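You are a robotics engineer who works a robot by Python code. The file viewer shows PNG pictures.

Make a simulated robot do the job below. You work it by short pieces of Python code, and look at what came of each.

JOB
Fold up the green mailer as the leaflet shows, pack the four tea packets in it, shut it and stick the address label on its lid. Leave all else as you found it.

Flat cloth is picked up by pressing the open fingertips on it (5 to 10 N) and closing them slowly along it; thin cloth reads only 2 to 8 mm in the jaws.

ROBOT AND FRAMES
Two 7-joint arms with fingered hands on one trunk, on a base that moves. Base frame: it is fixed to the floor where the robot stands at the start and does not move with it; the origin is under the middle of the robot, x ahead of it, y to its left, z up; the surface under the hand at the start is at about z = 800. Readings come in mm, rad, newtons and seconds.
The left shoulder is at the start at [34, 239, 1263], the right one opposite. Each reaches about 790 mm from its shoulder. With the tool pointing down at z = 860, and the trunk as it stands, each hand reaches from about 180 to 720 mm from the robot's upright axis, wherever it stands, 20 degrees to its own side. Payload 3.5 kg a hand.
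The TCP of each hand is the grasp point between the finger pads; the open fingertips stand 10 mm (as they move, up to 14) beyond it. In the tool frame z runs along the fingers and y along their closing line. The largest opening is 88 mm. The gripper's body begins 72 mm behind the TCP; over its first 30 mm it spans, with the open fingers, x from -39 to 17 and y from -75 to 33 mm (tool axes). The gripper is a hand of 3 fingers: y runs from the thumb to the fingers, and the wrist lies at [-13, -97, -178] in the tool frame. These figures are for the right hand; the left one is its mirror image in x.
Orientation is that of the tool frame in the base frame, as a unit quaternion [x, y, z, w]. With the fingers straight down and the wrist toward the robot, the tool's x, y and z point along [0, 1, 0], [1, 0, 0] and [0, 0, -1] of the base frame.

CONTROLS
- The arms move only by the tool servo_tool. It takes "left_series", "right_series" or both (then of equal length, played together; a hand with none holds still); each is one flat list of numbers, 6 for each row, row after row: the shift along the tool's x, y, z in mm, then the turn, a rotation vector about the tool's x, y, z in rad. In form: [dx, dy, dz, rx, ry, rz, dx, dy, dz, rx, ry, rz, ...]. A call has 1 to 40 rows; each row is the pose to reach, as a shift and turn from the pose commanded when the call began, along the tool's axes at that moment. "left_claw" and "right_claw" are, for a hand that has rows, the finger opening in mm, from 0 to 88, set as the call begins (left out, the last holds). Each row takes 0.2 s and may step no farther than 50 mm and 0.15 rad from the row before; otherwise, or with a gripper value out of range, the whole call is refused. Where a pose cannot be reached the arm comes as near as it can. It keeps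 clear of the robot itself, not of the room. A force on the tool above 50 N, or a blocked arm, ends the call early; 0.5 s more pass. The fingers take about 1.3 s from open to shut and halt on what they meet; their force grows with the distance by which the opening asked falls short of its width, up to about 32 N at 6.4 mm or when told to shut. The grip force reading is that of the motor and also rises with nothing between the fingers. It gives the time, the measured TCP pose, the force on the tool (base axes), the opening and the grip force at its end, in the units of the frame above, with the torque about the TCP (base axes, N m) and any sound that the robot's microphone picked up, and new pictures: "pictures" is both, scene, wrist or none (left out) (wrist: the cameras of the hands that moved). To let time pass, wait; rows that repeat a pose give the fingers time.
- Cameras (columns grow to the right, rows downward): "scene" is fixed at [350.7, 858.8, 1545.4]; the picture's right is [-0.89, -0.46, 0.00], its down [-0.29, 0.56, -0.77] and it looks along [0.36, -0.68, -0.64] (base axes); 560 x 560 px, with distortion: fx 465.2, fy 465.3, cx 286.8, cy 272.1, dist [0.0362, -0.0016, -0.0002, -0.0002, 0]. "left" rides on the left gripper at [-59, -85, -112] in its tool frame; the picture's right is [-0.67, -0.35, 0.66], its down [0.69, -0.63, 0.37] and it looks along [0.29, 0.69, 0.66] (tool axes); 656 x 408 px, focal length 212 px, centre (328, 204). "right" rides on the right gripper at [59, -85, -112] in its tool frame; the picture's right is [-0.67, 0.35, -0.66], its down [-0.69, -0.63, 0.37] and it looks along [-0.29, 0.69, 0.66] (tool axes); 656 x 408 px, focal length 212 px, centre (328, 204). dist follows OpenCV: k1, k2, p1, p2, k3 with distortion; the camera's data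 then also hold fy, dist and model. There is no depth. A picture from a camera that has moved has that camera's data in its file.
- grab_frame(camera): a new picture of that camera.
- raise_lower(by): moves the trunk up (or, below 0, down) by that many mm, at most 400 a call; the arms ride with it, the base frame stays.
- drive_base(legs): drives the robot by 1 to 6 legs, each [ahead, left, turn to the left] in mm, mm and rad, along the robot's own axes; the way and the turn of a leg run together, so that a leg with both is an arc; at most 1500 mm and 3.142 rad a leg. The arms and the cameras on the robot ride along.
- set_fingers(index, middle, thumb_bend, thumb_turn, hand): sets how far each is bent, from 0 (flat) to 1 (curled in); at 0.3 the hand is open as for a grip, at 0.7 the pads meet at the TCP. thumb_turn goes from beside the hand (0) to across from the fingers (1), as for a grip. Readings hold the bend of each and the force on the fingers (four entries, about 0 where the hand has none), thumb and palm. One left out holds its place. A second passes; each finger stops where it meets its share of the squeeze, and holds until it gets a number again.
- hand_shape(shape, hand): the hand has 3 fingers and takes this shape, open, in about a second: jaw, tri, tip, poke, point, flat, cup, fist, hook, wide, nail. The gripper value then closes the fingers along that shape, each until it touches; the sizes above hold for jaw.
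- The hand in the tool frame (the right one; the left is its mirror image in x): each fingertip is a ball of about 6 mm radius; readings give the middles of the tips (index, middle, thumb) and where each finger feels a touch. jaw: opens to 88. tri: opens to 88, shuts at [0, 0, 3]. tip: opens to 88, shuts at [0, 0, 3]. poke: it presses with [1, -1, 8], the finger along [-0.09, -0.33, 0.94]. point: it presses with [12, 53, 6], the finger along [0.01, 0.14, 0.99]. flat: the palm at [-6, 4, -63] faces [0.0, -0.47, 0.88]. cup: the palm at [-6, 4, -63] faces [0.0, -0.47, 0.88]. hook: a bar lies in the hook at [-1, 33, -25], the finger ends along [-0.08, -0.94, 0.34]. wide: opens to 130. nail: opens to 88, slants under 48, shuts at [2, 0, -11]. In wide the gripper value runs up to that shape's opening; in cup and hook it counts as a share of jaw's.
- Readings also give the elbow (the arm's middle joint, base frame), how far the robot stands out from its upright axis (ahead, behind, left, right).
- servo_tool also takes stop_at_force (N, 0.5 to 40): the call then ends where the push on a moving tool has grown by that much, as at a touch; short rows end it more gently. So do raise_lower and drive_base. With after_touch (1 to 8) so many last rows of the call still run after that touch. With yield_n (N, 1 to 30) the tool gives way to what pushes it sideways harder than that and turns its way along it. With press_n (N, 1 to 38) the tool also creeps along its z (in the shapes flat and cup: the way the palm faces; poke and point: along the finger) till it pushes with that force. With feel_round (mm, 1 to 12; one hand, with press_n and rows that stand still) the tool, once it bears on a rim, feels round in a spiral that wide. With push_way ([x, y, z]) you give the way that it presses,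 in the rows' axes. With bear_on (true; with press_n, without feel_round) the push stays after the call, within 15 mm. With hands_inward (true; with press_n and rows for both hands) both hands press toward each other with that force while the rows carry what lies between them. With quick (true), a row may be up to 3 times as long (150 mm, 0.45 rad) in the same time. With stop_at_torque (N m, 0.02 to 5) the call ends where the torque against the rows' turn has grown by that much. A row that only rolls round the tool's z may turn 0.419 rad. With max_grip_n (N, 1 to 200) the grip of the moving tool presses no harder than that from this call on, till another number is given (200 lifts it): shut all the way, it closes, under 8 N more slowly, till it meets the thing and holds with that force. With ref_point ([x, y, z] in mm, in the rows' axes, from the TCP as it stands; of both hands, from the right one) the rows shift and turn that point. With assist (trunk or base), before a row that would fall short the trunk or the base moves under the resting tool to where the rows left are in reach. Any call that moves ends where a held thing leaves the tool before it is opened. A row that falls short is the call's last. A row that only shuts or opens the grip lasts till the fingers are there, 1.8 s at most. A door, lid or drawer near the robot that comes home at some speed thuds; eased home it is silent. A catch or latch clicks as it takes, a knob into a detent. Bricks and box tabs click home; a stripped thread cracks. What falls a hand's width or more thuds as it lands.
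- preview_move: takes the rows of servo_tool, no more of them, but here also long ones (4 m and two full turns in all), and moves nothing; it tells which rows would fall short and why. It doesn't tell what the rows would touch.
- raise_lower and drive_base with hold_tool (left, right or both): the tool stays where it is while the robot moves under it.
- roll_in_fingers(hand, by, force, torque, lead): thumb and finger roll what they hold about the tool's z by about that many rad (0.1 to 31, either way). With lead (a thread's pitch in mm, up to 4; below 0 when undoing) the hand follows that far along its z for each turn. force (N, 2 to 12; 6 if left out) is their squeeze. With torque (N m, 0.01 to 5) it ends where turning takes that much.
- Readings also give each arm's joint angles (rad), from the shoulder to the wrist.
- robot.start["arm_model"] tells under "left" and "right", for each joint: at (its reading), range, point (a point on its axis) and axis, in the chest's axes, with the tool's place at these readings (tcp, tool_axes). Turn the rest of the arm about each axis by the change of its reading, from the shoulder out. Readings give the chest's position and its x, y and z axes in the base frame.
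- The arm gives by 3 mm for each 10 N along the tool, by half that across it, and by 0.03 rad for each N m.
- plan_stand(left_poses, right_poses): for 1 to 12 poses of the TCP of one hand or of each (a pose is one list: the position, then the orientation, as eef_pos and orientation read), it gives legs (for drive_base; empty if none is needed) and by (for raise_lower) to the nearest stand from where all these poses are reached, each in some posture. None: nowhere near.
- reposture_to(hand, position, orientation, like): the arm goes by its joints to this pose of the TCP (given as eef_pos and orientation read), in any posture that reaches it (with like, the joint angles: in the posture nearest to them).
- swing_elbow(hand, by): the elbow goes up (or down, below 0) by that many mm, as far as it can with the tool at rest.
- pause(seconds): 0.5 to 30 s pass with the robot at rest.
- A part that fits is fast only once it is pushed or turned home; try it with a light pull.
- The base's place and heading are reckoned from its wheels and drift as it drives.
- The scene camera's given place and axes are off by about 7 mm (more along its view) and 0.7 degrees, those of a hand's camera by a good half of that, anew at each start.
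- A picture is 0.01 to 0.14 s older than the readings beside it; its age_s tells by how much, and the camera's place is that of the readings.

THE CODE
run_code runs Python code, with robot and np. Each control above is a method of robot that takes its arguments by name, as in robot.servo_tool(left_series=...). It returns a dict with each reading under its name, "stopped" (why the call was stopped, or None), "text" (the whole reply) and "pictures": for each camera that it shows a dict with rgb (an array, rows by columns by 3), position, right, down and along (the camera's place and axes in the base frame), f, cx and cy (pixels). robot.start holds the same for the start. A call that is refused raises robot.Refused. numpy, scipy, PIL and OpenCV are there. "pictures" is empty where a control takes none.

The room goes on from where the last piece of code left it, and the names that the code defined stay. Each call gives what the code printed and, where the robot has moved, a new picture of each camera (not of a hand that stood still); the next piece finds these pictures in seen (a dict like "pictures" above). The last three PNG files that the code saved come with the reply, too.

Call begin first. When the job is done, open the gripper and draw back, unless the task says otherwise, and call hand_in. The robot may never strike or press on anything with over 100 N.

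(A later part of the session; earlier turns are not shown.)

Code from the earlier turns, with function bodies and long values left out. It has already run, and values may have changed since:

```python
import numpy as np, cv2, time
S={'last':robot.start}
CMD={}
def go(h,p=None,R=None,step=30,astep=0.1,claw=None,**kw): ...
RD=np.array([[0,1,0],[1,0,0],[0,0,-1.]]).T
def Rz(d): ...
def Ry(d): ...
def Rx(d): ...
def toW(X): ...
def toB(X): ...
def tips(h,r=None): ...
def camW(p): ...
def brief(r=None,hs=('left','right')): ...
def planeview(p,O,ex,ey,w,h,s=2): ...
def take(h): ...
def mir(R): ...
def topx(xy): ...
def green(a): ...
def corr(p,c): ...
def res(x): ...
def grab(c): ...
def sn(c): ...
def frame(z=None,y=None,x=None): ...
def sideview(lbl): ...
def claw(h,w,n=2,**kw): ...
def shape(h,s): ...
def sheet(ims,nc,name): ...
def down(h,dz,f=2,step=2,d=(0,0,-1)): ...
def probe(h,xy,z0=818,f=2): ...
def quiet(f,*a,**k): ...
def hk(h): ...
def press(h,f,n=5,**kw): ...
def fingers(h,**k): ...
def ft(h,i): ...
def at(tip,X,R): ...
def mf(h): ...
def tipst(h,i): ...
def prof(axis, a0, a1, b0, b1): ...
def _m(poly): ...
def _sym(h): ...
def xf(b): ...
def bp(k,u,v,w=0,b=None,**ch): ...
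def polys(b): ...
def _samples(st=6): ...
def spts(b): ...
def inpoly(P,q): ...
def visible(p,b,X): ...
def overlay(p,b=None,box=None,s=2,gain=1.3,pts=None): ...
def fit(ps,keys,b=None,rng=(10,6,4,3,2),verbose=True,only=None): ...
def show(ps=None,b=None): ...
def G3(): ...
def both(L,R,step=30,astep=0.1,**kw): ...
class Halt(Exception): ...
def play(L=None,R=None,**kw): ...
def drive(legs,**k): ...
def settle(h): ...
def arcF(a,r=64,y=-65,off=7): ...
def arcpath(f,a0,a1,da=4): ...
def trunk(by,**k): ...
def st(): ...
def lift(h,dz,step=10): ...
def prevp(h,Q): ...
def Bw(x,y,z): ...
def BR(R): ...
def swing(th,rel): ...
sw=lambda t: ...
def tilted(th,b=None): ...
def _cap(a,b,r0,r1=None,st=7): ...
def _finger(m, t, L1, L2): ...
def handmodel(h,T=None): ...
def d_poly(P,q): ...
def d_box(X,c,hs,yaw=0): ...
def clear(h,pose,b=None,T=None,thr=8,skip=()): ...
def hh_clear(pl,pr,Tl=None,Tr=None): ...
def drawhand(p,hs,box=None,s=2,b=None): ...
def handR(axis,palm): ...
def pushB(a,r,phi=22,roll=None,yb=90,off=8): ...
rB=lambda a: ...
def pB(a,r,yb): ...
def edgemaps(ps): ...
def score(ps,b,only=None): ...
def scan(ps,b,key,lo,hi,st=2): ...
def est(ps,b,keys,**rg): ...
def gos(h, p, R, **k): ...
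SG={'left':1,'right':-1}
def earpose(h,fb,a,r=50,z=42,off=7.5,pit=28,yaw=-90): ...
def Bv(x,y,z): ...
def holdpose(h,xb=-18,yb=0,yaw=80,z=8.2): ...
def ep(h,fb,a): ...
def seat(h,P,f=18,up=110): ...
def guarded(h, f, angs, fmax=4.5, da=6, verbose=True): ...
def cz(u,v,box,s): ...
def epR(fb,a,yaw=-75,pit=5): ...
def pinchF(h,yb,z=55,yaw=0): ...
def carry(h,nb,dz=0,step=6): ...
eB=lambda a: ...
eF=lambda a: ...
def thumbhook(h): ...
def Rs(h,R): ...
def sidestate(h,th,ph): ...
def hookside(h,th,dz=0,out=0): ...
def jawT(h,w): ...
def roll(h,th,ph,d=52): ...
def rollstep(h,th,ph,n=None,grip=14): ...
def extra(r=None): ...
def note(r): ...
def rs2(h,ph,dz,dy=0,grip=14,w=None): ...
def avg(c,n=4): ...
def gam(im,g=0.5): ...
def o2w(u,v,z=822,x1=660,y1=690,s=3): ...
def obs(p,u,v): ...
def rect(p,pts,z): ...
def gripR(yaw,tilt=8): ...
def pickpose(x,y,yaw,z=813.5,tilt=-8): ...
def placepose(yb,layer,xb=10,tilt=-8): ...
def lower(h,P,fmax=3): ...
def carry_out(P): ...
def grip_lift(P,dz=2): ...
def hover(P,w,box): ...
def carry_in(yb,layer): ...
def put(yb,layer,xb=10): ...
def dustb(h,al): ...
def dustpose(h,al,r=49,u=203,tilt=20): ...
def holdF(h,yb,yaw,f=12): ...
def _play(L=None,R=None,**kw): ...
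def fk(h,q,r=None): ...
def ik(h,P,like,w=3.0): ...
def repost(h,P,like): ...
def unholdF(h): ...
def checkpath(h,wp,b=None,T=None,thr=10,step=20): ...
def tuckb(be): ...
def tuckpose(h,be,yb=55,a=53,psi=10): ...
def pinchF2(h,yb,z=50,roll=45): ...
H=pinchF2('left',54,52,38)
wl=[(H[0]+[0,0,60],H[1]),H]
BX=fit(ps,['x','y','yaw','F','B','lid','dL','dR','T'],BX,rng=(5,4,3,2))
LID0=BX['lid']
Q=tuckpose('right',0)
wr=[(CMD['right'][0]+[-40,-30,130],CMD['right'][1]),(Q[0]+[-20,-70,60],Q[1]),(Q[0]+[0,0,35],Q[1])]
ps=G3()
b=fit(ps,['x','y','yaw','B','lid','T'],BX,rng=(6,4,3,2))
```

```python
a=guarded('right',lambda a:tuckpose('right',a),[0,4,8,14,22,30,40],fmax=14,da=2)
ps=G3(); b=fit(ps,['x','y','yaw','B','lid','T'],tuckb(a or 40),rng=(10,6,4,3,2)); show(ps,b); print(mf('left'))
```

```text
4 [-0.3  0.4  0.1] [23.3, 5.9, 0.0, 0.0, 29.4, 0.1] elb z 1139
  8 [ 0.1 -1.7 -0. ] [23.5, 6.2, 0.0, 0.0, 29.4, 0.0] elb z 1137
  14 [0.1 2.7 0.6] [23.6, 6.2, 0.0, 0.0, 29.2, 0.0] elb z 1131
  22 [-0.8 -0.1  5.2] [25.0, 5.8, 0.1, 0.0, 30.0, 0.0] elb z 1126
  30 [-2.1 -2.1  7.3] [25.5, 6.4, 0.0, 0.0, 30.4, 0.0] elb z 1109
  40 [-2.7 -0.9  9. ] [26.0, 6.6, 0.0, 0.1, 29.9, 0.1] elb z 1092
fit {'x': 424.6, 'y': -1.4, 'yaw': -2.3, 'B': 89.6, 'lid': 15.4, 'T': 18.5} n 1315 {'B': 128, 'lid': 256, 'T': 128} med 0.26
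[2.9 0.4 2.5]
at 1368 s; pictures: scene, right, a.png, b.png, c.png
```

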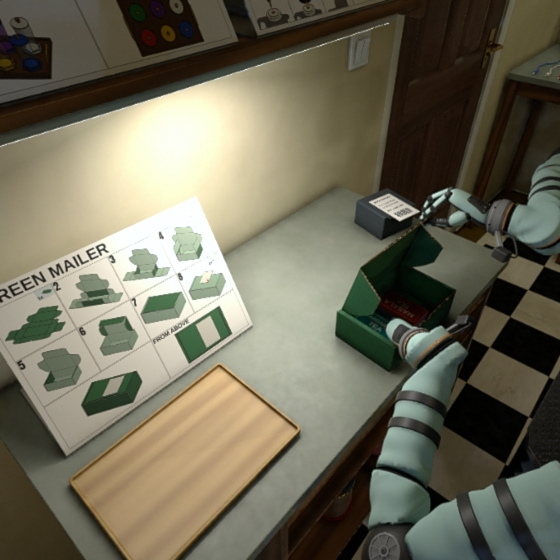

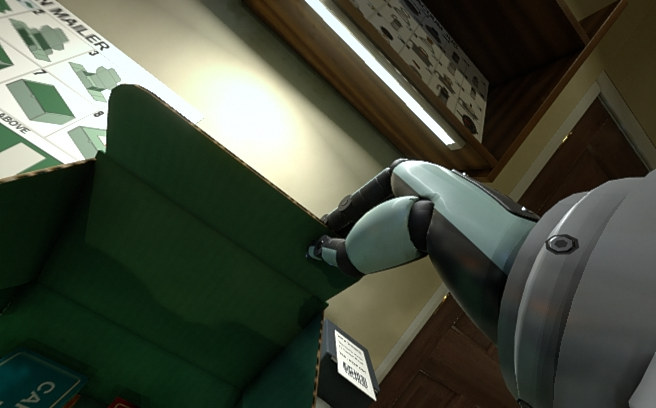

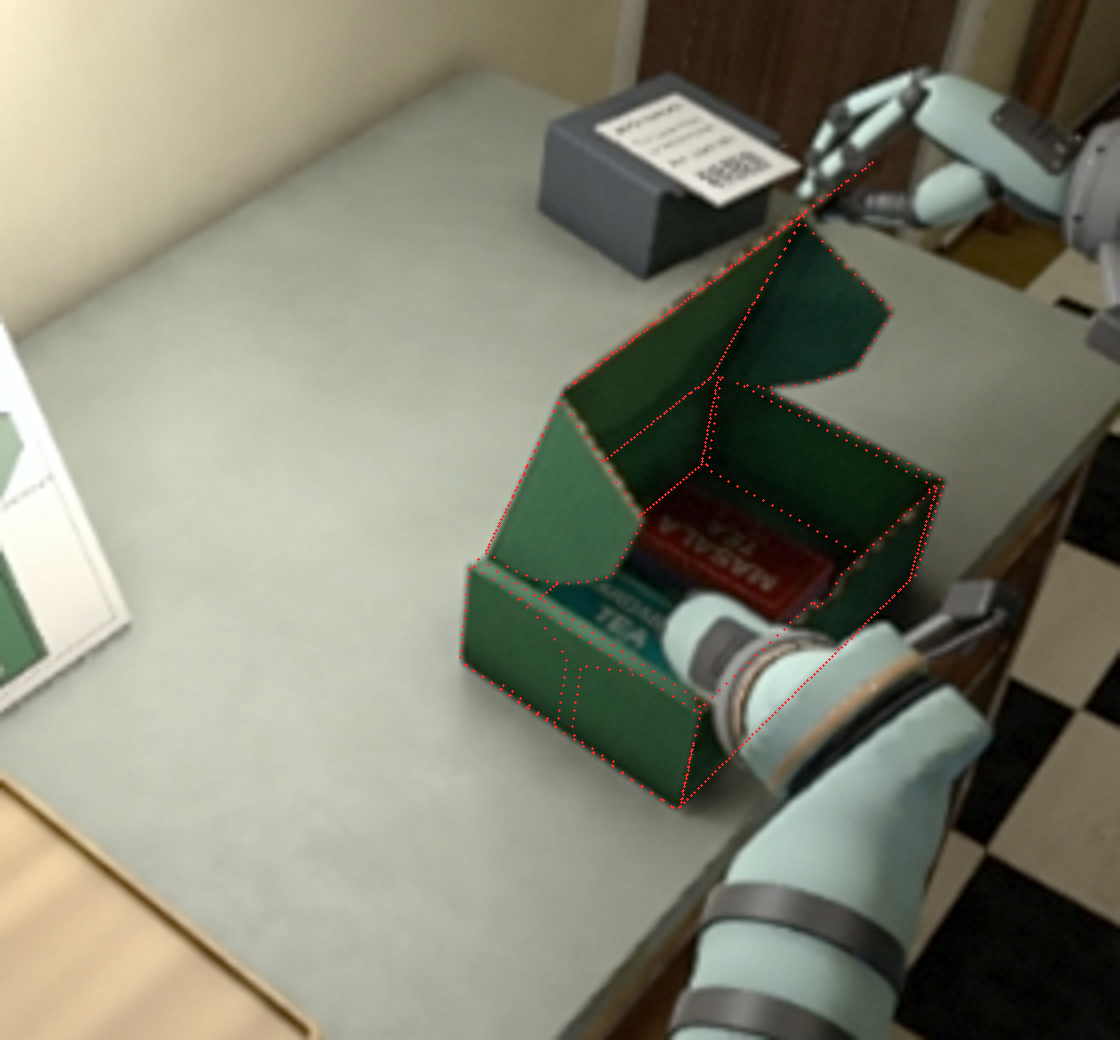

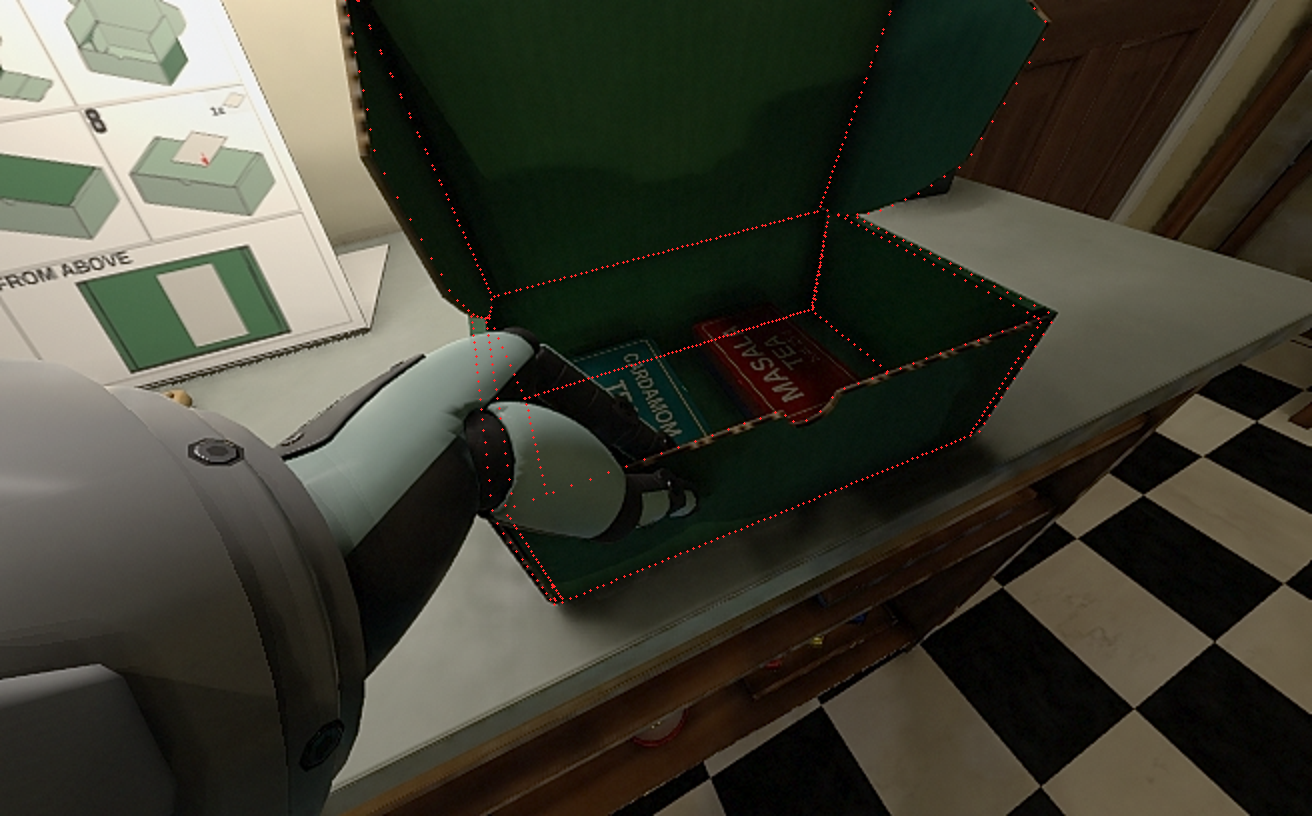

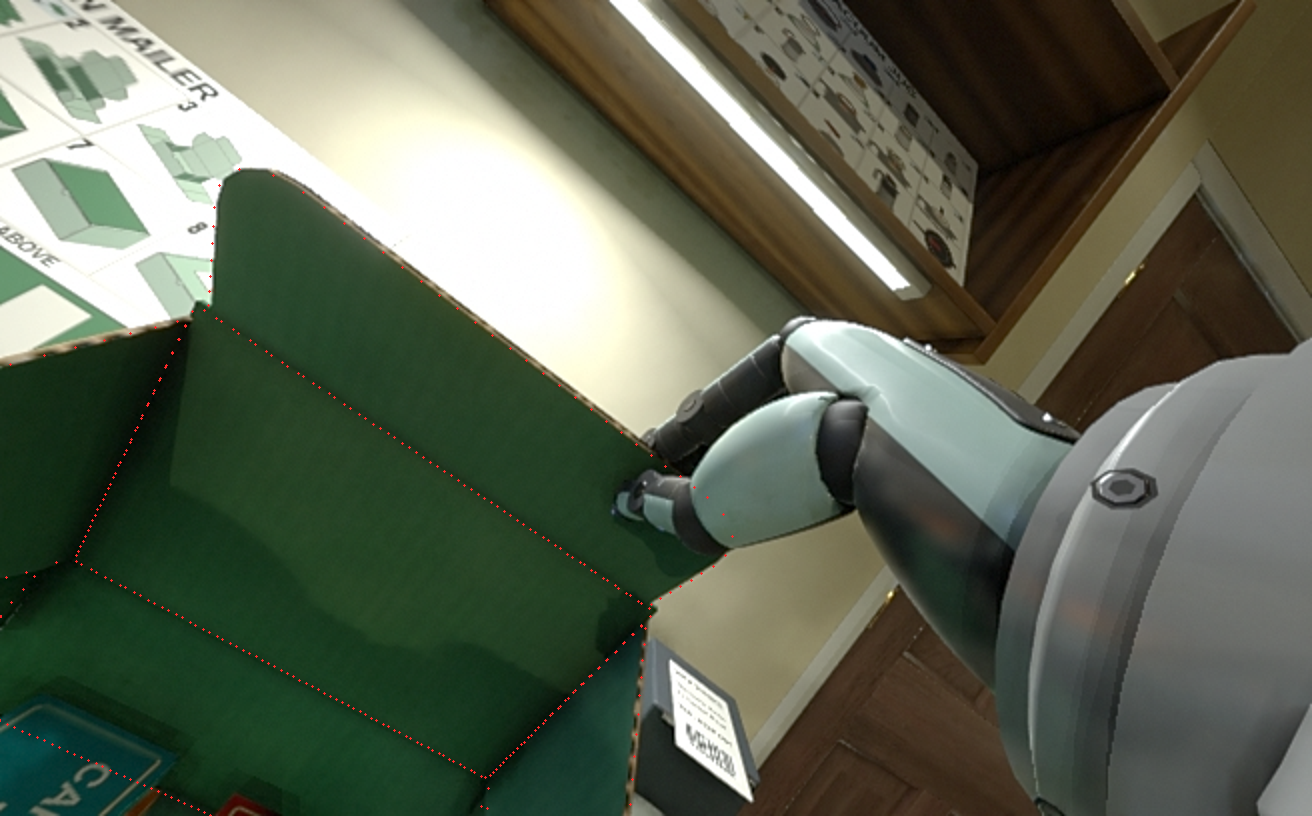

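```python
a=guarded('right',lambda a:tuckpose('right',a),[40,45,50,56,62,70],fmax=14,da=2)
ps=G3(); b=fit(ps,['x','y','yaw','B','lid','T'],dict(tuckb(a or 70),T=(a or 70)-6,lid=9),rng=(10,6,4,3,2)); show(ps,b); print(mf('left'))
```

```text
45 [-4.  -0.4 11.6] [26.1, 7.2, 0.0, 0.0, 28.5, 0.1] elb z 1084
  50 [-3.4 -0.8 11.9] [25.9, 7.7, 0.0, 0.1, 27.6, 0.0] elb z 1071
  56 [-3.  -0.2  9.4] [25.2, 8.0, 0.0, 0.1, 27.0, 0.0] elb z 1063
  62 [-2.4  1.1  7.8] [25.1, 7.9, 0.0, 0.1, 26.6, 0.0] elb z 1058
  70 [-2.1 -0.5  7.2] [26.1, 7.4, 0.1, 0.0, 27.2, 0.0] elb z 1046
fit {'x': 424.2, 'y': -1.0, 'yaw': -1.9, 'B': 90.6, 'lid': 7.4, 'T': 69.2} n 1193 {'B': 105, 'lid': 200, 'T': 143} med 0.43
[ 1.4 -0.1  4. ]
at 1376 s; pictures: scene, right, a.png, b.png, c.png
```

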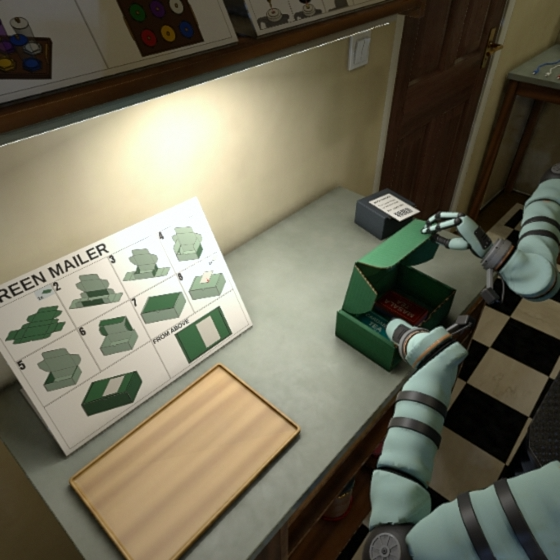

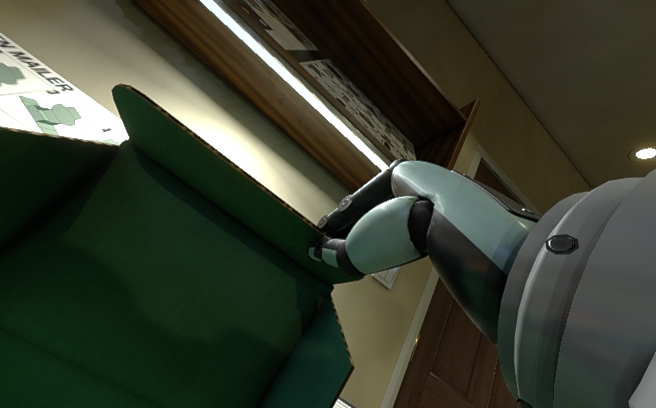

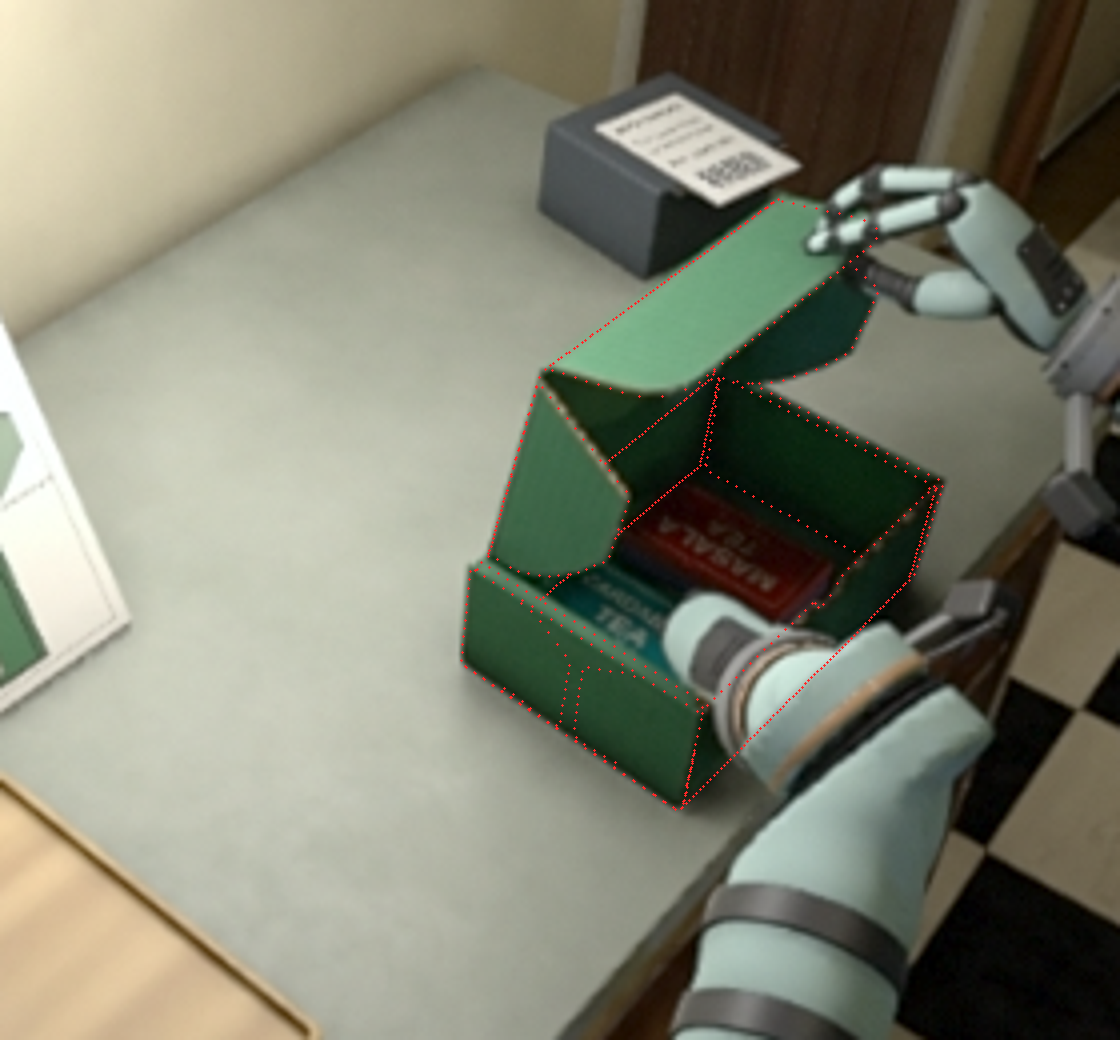

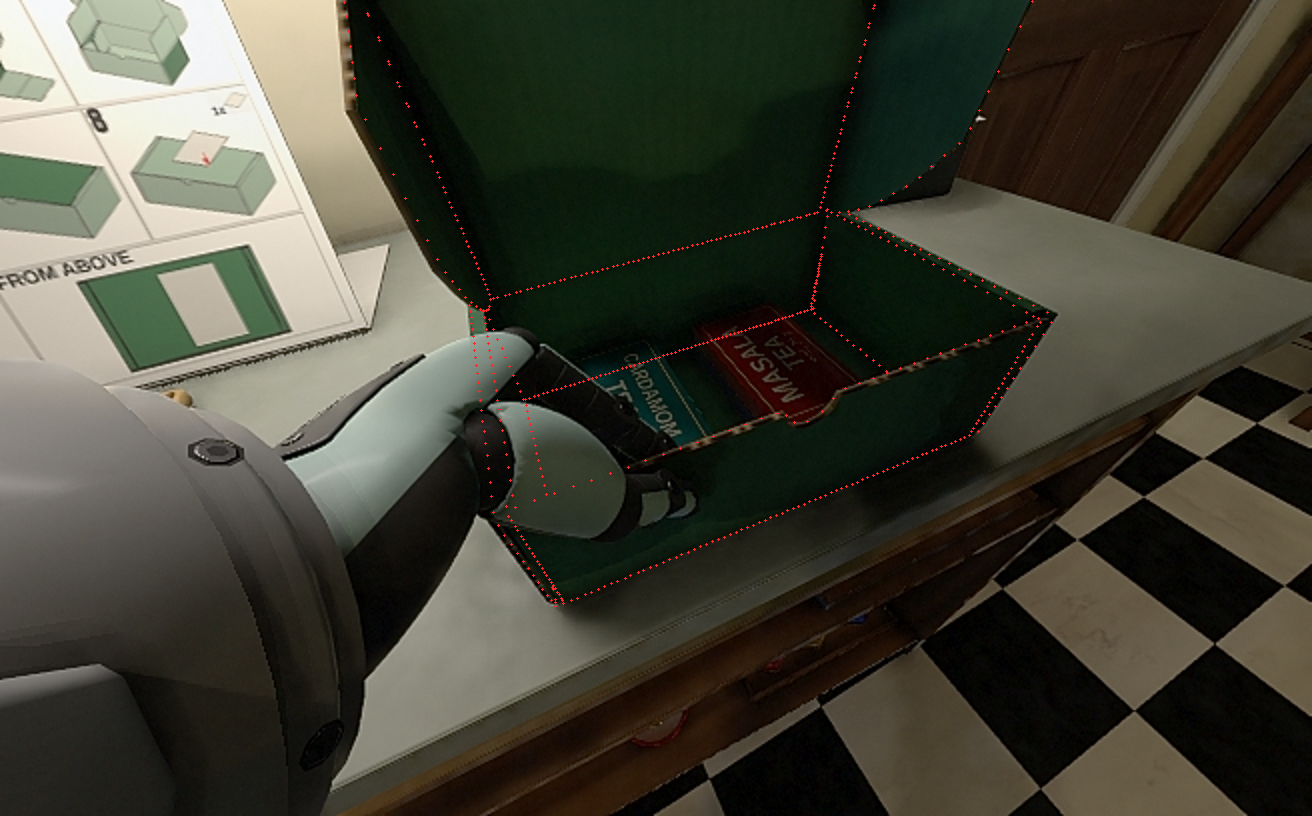

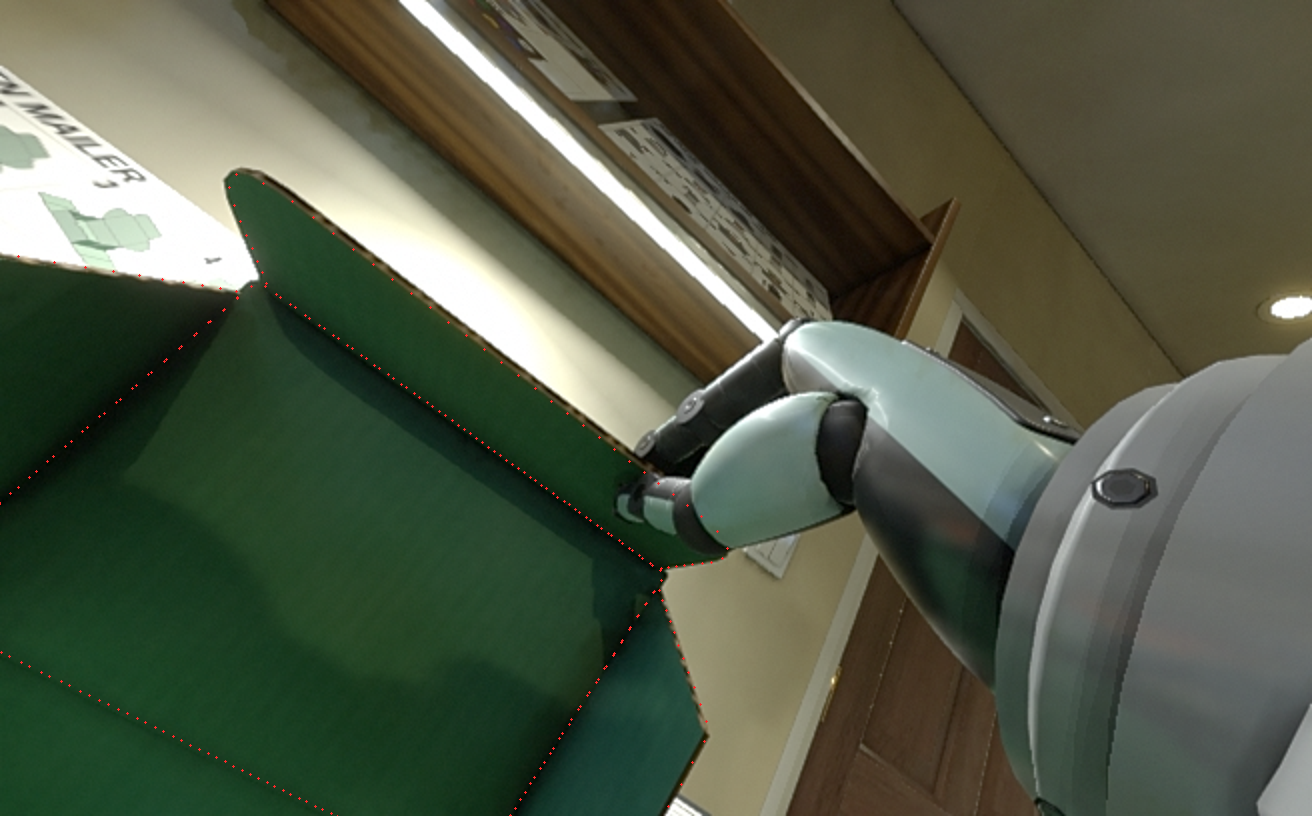

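```python
a=guarded('right',lambda a:tuckpose('right',a),[70,78,86,94,102],fmax=14,da=2.5)
ps=G3(); b=fit(ps,['x','y','yaw','B','lid','T'],dict(tuckb(a or 102)),rng=(8,6,4,3,2))
a=guarded('right',lambda a:tuckpose('right',a),[102,90,78],fmax=14,da=3)
_play(R=[CMD['right']]*3,right_claw=30); print(mf('right'),S['last']['right_finger forces'])
p,R=CMD['right']; gos('right',p-R[:,2]*45,R,step=10); settle('right')
ps=G3(); b=fit(ps,['x','y','yaw','B','lid','T','dL','dR'],dict(BX,T=75,lid=7),rng=(8,6,4,3,2)); show(ps,b)
```

```text
78 [-1.7  0.4  7.1] [26.9, 7.6, 0.0, 0.1, 27.7, 0.1] elb z 1041
  86 [-1.4 -0.9  7.7] [27.6, 8.2, 0.0, 0.0, 28.5, 0.0] elb z 1031
  94 [-1.6 -0.1  8.3] [28.5, 8.7, 0.0, 0.0, 29.2, 0.0] elb z 1018
  102 [-1.8  0.9  8.6] [29.8, 7.9, 0.0, 0.0, 29.4, 0.1] elb z 1005
fit {'x': 424.1, 'y': -0.8, 'yaw': -2.1, 'B': 91.2, 'lid': 3.6, 'T': 101.7} n 1115 {'B': 78, 'lid': 167, 'T': 143} med 0.42
  90 [-0.5 -0.4  4.8] [28.8, 5.1, 0.1, 0.0, 29.8, 0.0] elb z 1010
  78 [ 0.1 -1.5  3.3] [26.4, 5.8, 0.0, 0.1, 29.6, 0.0] elb z 1018
[-0.2 -0.3  0.1] [0.0, 0.0, 0.0, 0.0, 0.0, 0.0]
fit {'x': 424.0, 'y': -1.2, 'yaw': -1.9, 'B': 90.6, 'lid': 2.2, 'T': 69.5, 'dL': 84.9, 'dR': 78.2} n 1190 {'B': 102, 'lid': 201, 'T': 128, 'dL': 97, 'dR': 95} med 0.27
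at 1390 s; pictures: scene, right, a.png, b.png, c.png
```

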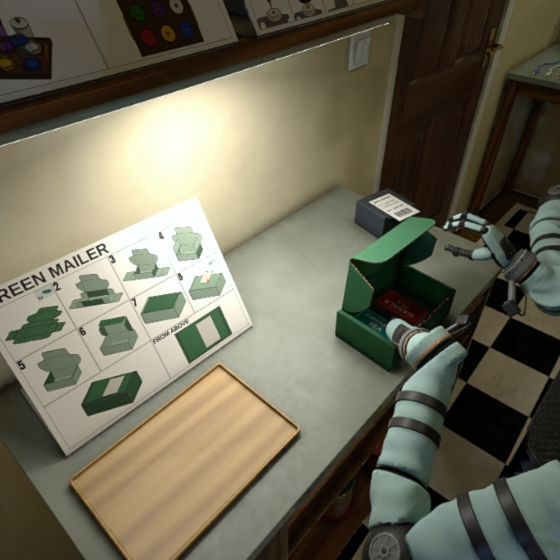

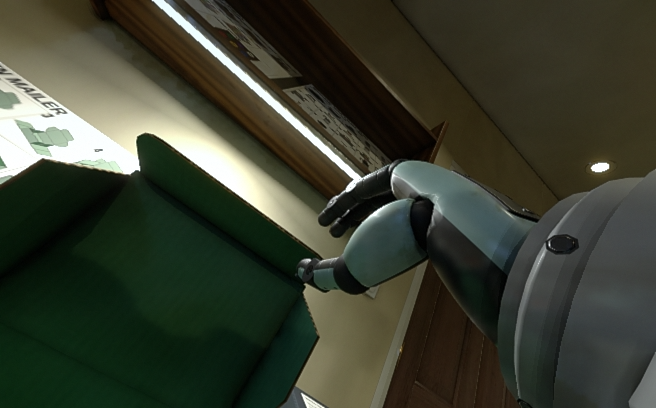

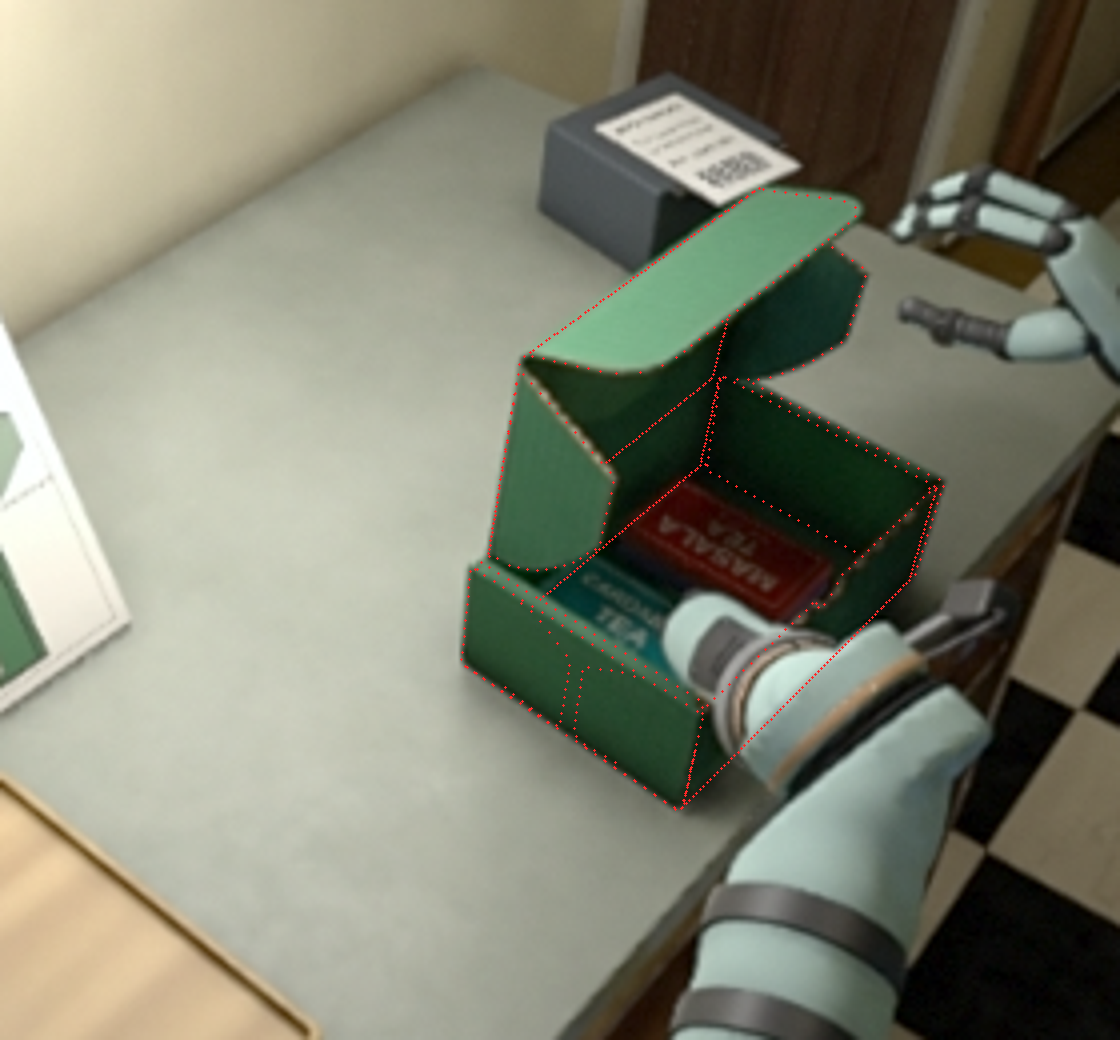

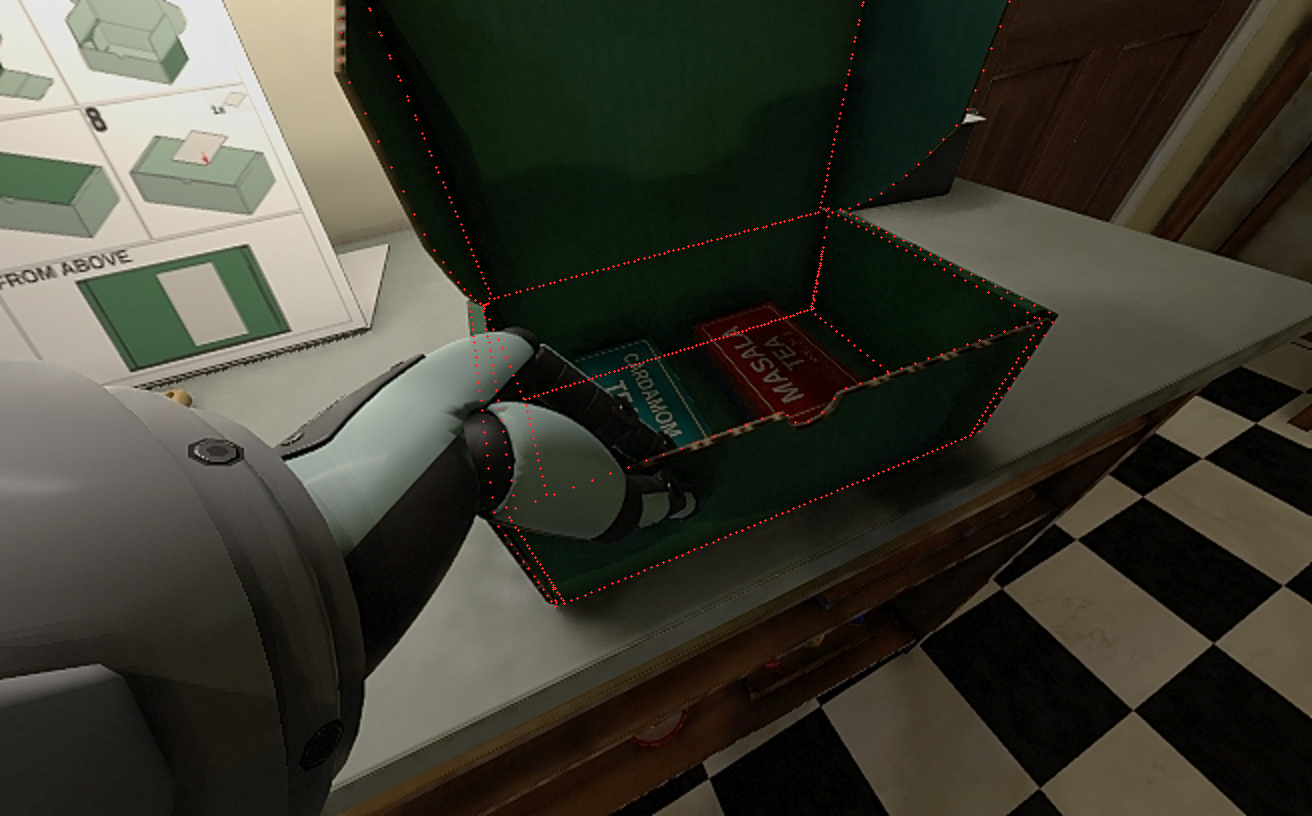

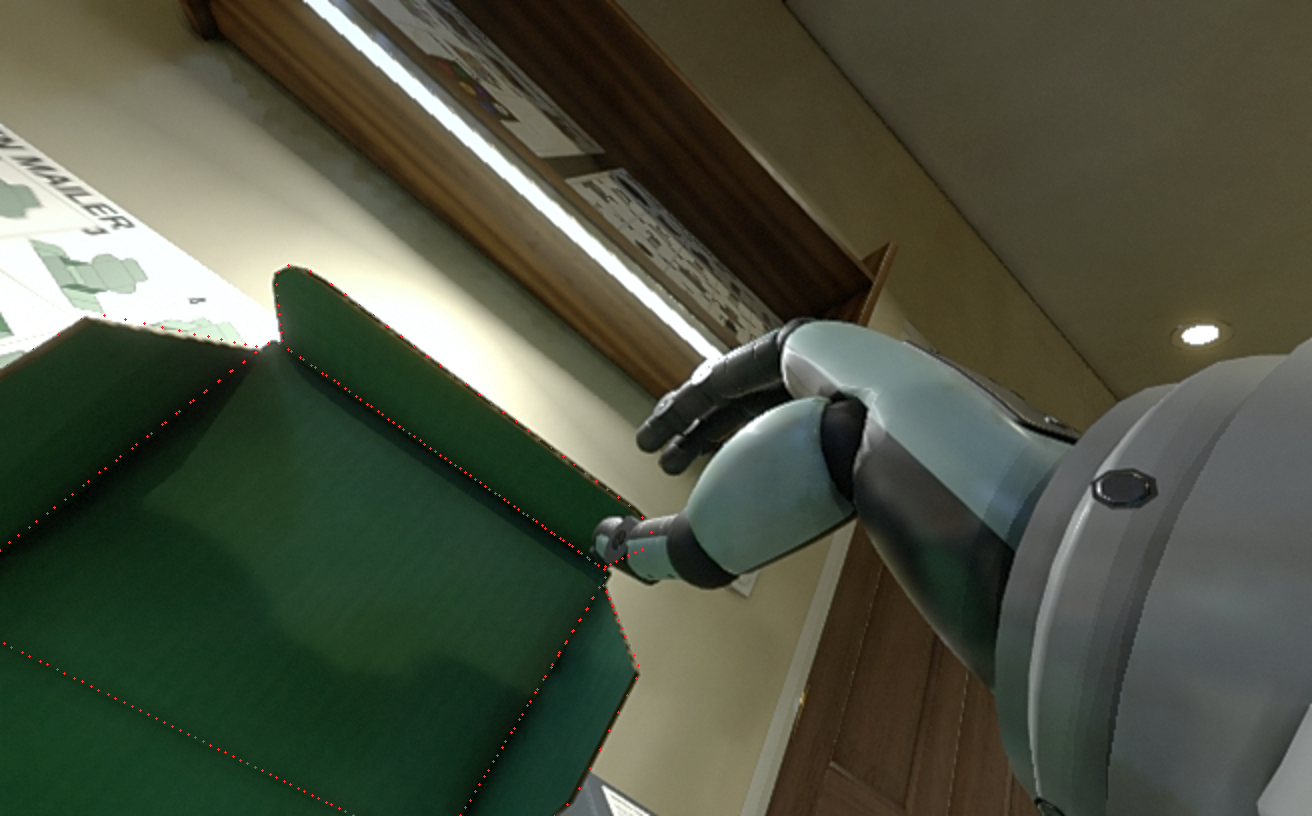

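```python
BX=dict(b)
def backstop(yb=72,z=58,gap=0,yaw=-36,tilt=35):
    R=np.array([[0,0,-1.],[1,0,0],[0,-1,0]]).T; R=BR(Rx(tilt)@Rz(yaw)@R)
    T=jawT('left',88); X=bp('B',69.2+z,yb,-7.1-gap)
    P=at(T[0],X,R); n=BR(np.eye(3))[:,0]
    d=min(((P[0]+R@t)-X)@n for t in T[:2]); return (P[0]-n*d,R)
P=backstop(); print(P[0],[(P[0]+P[1]@t-Bw(0,0,0))@Rz(BX['yaw']) for t in jawT('left',88)],'wrist',P[0]+P[1]@[13,-97,-178])
print(clear('left',P,BX,jawT('left',88),thr=14))
WC=47
def shutb(la,be=None):
    be=np.interp(la,[2,12,25,35,45,55,60,66],[70,77,87,94,100,104.5,106,106]) if be is None else be
    return dict(BX,lid=la+90-BX['B'],T=be)
def shutpose(la,be=None,yb=45,a=45):
    b=shutb(la,be); T=jawT('right',WC); Tf=(T[0]+T[1])/2; L=np.hypot(*(Tf-T[2])[1:])
    Xt=bp('T',276.3+a,yb,-7.1,b=b)
    us=np.arange(200,276,0.25); Xs=bp('lid',0,yb,-7.1,b=b)+us[:,None]*(bp('lid',1,yb,0,b=b)-bp('lid',0,yb,0,b=b))
    i=np.argmin(np.abs(np.linalg.norm(Xs-Xt,axis=1)-L)+np.where(us<276.3+a*np.cos(np.radians(180-b['T']))*-1-2,0,99)); d=(Xs[i]-Xt)@Rz(BX['yaw'])
    pit=max(np.degrees(np.arctan2(d[2],d[0]))+0.7,-12)
    return at(T[2],Xt,BR(Ry(-pit)@RD)),pit,276.3-us[i]
for la in(2,12,25,35,45,55,60,63,66):
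    Q,pit,d=shutpose(la); b_=shutb(la); tip=(bp('T',343,45,-1,b=b_)-Bw(0,0,0))@Rz(BX['yaw'])
    print(la,Q[0],'pit %.0f d %.0f'%(pit,d),'tip',tip[[0,2]],clear('right',Q,b_,jawT('right',WC),thr=7),'|',clear('left',P,b_,jawT('left',88),thr=10,skip=('B',)),hh_clear(P,Q,jawT('left',88),jawT('right',WC)))
```

```text
[464.6  97.7 873.3] [array([75.7, 72. , 59.6]), array([76.1, 79.7, 47.9]), array([ -4.2, 123.1,  89.3])] wrist [496.5 268.9 977.9]
indextip/B:0 middletip/B:0 index/B:3 middle/B:7 index/lid:8 indextip/lid:10 thumbtip/SL:11 index/dL:14
2 [ 477.9   42.  1024.8] pit -12 d 13 tip [  0.7 230.1] thumbtip/T:0 | index/lid:8 indextip/lid:10 (117, 'cam', 'thumbtip')
12 [ 450.4   42.9 1009.2] pit -12 d 15 tip [-26.1 207.8] thumbtip/T:0 indextip/lid:4 middletip/lid:4 indextip/T:6 middletip/T:6 | index/lid:8 indextip/lid:10 (113, 'cam', 'index')
25 [422.5  43.9 986.4] pit -2 d 18 tip [-50.4 172. ] indextip/lid:-0 thumbtip/T:0 middletip/lid:0 index/lid:6 | index/lid:8 indextip/lid:10 (107, 'thenar', 'indextip')
35 [406.5  44.4 968.1] pit 9 d 22 tip [-60.9 143.1] indextip/lid:-0 thumbtip/T:0 middletip/lid:0 index/lid:6 | index/lid:8 indextip/lid:10 (98, 'thumb', 'indextip')
45 [394.7  44.8 948.1] pit 20 d 27 tip [-65.4 115.3] indextip/lid:-0 thumbtip/T:0 middletip/lid:0 index/lid:6 | index/lid:8 indextip/lid:10 (87, 'thumbtip', 'indextip')
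55 [386.6  45.1 927.7] pit 29 d 31 tip [-65.7  89.3] indextip/lid:-0 thumbtip/T:0 middletip/lid:0 index/lid:6 | index/lid:8 indextip/lid:10 (77, 'thumbtip', 'indextip')
60 [383.5  45.2 917.6] pit 34 d 32 tip [-64.8  77.1] indextip/lid:-0 thumbtip/T:0 middletip/lid:0 index/lid:6 | index/lid:8 indextip/lid:10 (73, 'thumbtip', 'indextip')
63 [381.4  45.2 911.8] pit 37 d 32 tip [-64.7  70.1] indextip/lid:-0 thumbtip/T:0 middletip/lid:0 index/lid:6 | index/lid:8 indextip/lid:10 (72, 'thumbtip', 'indextip')
66 [379.6  45.3 905.8] pit 40 d 32 tip [-64.3  63.1] indextip/lid:-0 thumbtip/T:0 middletip/lid:0 thumbtip/F:4 index/lid:6 | index/lid:8 indextip/lid:10 (70, 'thumbtip', 'indextip')
at 1390 s; pictures: none, as the robot has not moved
```

```python
p,R=CMD['left']; go('left',p+[0,0,2],None); _play(L=[CMD['left']]*3,left_claw=30)
wl=[(p+[0,5,50],R),(p+[-10,130,70],R)]
print(checkpath('left',wl,thr=4))
for q in wl: gos('left',q[0],q[1],step=15)
ps=G3(); BX=fit(ps,['x','y','yaw','F','B','lid','T','dL','dR'],BX,rng=(5,4,3,2))
P=backstop(gap=8)
wl=[(P[0]+[-10,130,50],P[1]),(P[0]+[8,70,5],P[1]),P]
print(checkpath('left',wl,T=jawT('left',88),thr=6))
Q=shutpose(2)[0]
wr=[(CMD['right'][0]+[0,0,70],CMD['right'][1]),(Q[0]+[-10,-30,45],Q[1]),(Q[0]+[0,0,15],Q[1])]
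print(checkpath('right',wr,T=jawT('right',WC),thr=8), prevp('right',wr+[shutpose(a)[0] for a in(2,25,45,66)]))
```

```text
True
fit {'x': 424.4, 'y': -0.1, 'yaw': -2.5, 'F': 90.5, 'B': 89.9, 'lid': 3.9, 'T': 67.6, 'dL': 85.1, 'dR': 77.1} n 1445 {'F': 143, 'B': 122, 'lid': 256, 'T': 163, 'dL': 107, 'dR': 113} med 0.47
True
   right hand would fall short: row 1, 2, 3 (row 1: the arm would meet the robot's body; short by 12.0 mm and 0.0 rad; another posture of the arm reaches the last pose; with assist the robot looks for a place from which the rows are in reach)
False right hand would fall short: row 1, 2, 3, 4, 5, 6, 7 (row 1: the arm would meet the robot's body; short by 12.0 mm and 0.0 rad; another posture of the arm reaches the last pose; with assist the robot looks for a place from which the rows are in reach)
at 1397 s; pictures: scene, left
```

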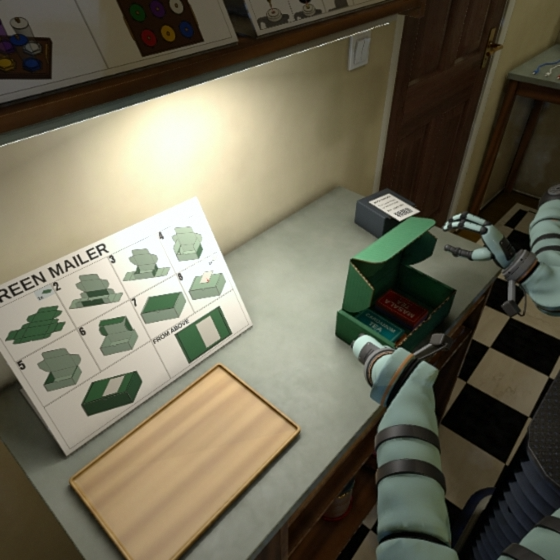

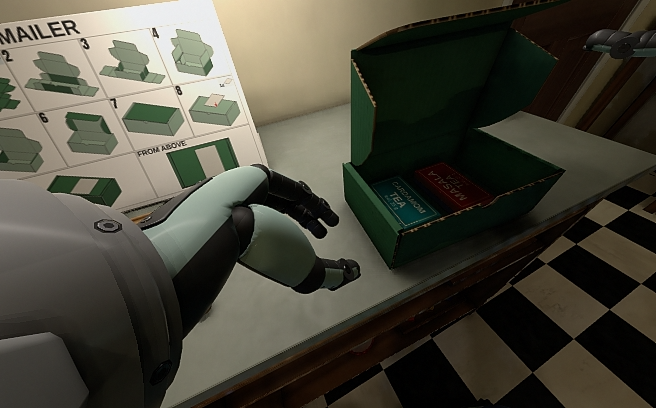

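```python
gos('left',wl[0][0],wl[0][1],step=25,claw=88); gos('left',wl[1][0],wl[1][1],step=20); settle('left'); gos('left',P[0],P[1],step=8); print(mf('left'),toW(S['last']['left_elbow']))
ps=G3(); BX=fit(ps,['x','y','yaw','F','B','lid','T','dL','dR'],BX,rng=(5,4,3,2))
def shutpose(la,be=None,yb=35,a=45,yaw=12):
    b=shutb(la,be); T=jawT('right',WC); Tf=(T[0]+T[1])/2; L=np.hypot(*(Tf-T[2])[1:])*np.cos(np.radians(yaw))+1.0
    Xt=bp('T',276.3+a,yb,-7.1,b=b)
    us=np.arange(200,276,0.25); Xs=bp('lid',0,yb,-7.1,b=b)+us[:,None]*(bp('lid',1,yb,0,b=b)-bp('lid',0,yb,0,b=b))
    i=np.argmin(np.abs(np.linalg.norm(Xs-Xt,axis=1)-L)+np.where(us<276.3-a*np.cos(np.radians(180-b['T']))-2,0,99)); d=(Xs[i]-Xt)@Rz(BX['yaw'])
    pit=max(np.degrees(np.arctan2(d[2],d[0]))+0.7,-12)
    return at(T[2],Xt,BR(Ry(-pit)@Rz(yaw)@RD)),pit,276.3-us[i]
for yb,yaw in((45,0),(35,12),(20,12)):
    Q=shutpose(2,yb=yb,yaw=yaw)[0]
    wr=[(np.array([400,-90,1050.]),Ry(-35)@RD),(Q[0]+[-10,-30,45],Q[1]),(Q[0]+[0,0,15],Q[1])]
    print(yb,yaw,checkpath('right',wr,T=jawT('right',WC),thr=8), prevp('right',wr+[shutpose(a,yb=yb,yaw=yaw)[0] for a in(2,25,45,55,66)]))
```

```text
[-0.4  0.1 -0.3] [238.8 385.7 979.5]
fit {'x': 424.4, 'y': -0.5, 'yaw': -2.5, 'F': 88.4, 'B': 90.1, 'lid': 3.2, 'T': 68.6, 'dL': 84.6, 'dR': 77.7} n 1160 {'F': 131, 'B': 70, 'lid': 202, 'T': 157, 'dL': 102, 'dR': 84} med 0.42
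   right hand would fall short: row 1, 2, 3 (row 1: the arm would meet the robot's body; short by 25.0 mm and 0.401 rad; another posture of the arm reaches the last pose; with assist the robot looks for a place from which the rows are in reach)
45 0 False right hand would fall short: row 1, 2, 3, 4, 5, 6, 7, 8 (row 1: the arm would meet the robot's body; short by 25.0 mm and 0.401 rad; another posture of the arm reaches the last pose; with assist the robot looks for a place from which the rows are in reach)
   right hand would fall short: row 1, 2, 3 (row 1: the arm would meet the robot's body; short by 25.0 mm and 0.401 rad; another posture of the arm reaches the last pose; with assist the robot looks for a place from which the rows are in reach)
35 12 False right hand would fall short: row 1, 2, 3, 4, 5, 6, 7 (row 1: the arm would meet the robot's body; short by 25.0 mm and 0.401 rad; another posture of the arm reaches the last pose; with assist the robot looks for a place from which the rows are in reach)
   right hand would fall short: row 1, 2, 3 (row 1: the arm would meet the robot's body; short by 25.0 mm and 0.401 rad; another posture of the arm reaches the last pose; with assist the robot looks for a place from which the rows are in reach)
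20 12 False right hand would fall short: row 1, 2, 3, 4, 5, 6, 7 (row 1: the arm would meet the robot's body; short by 25.0 mm and 0.401 rad; another posture of the arm reaches the last pose; with assist the robot looks for a place from which the rows are in reach)
at 1407 s; pictures: scene, left
```

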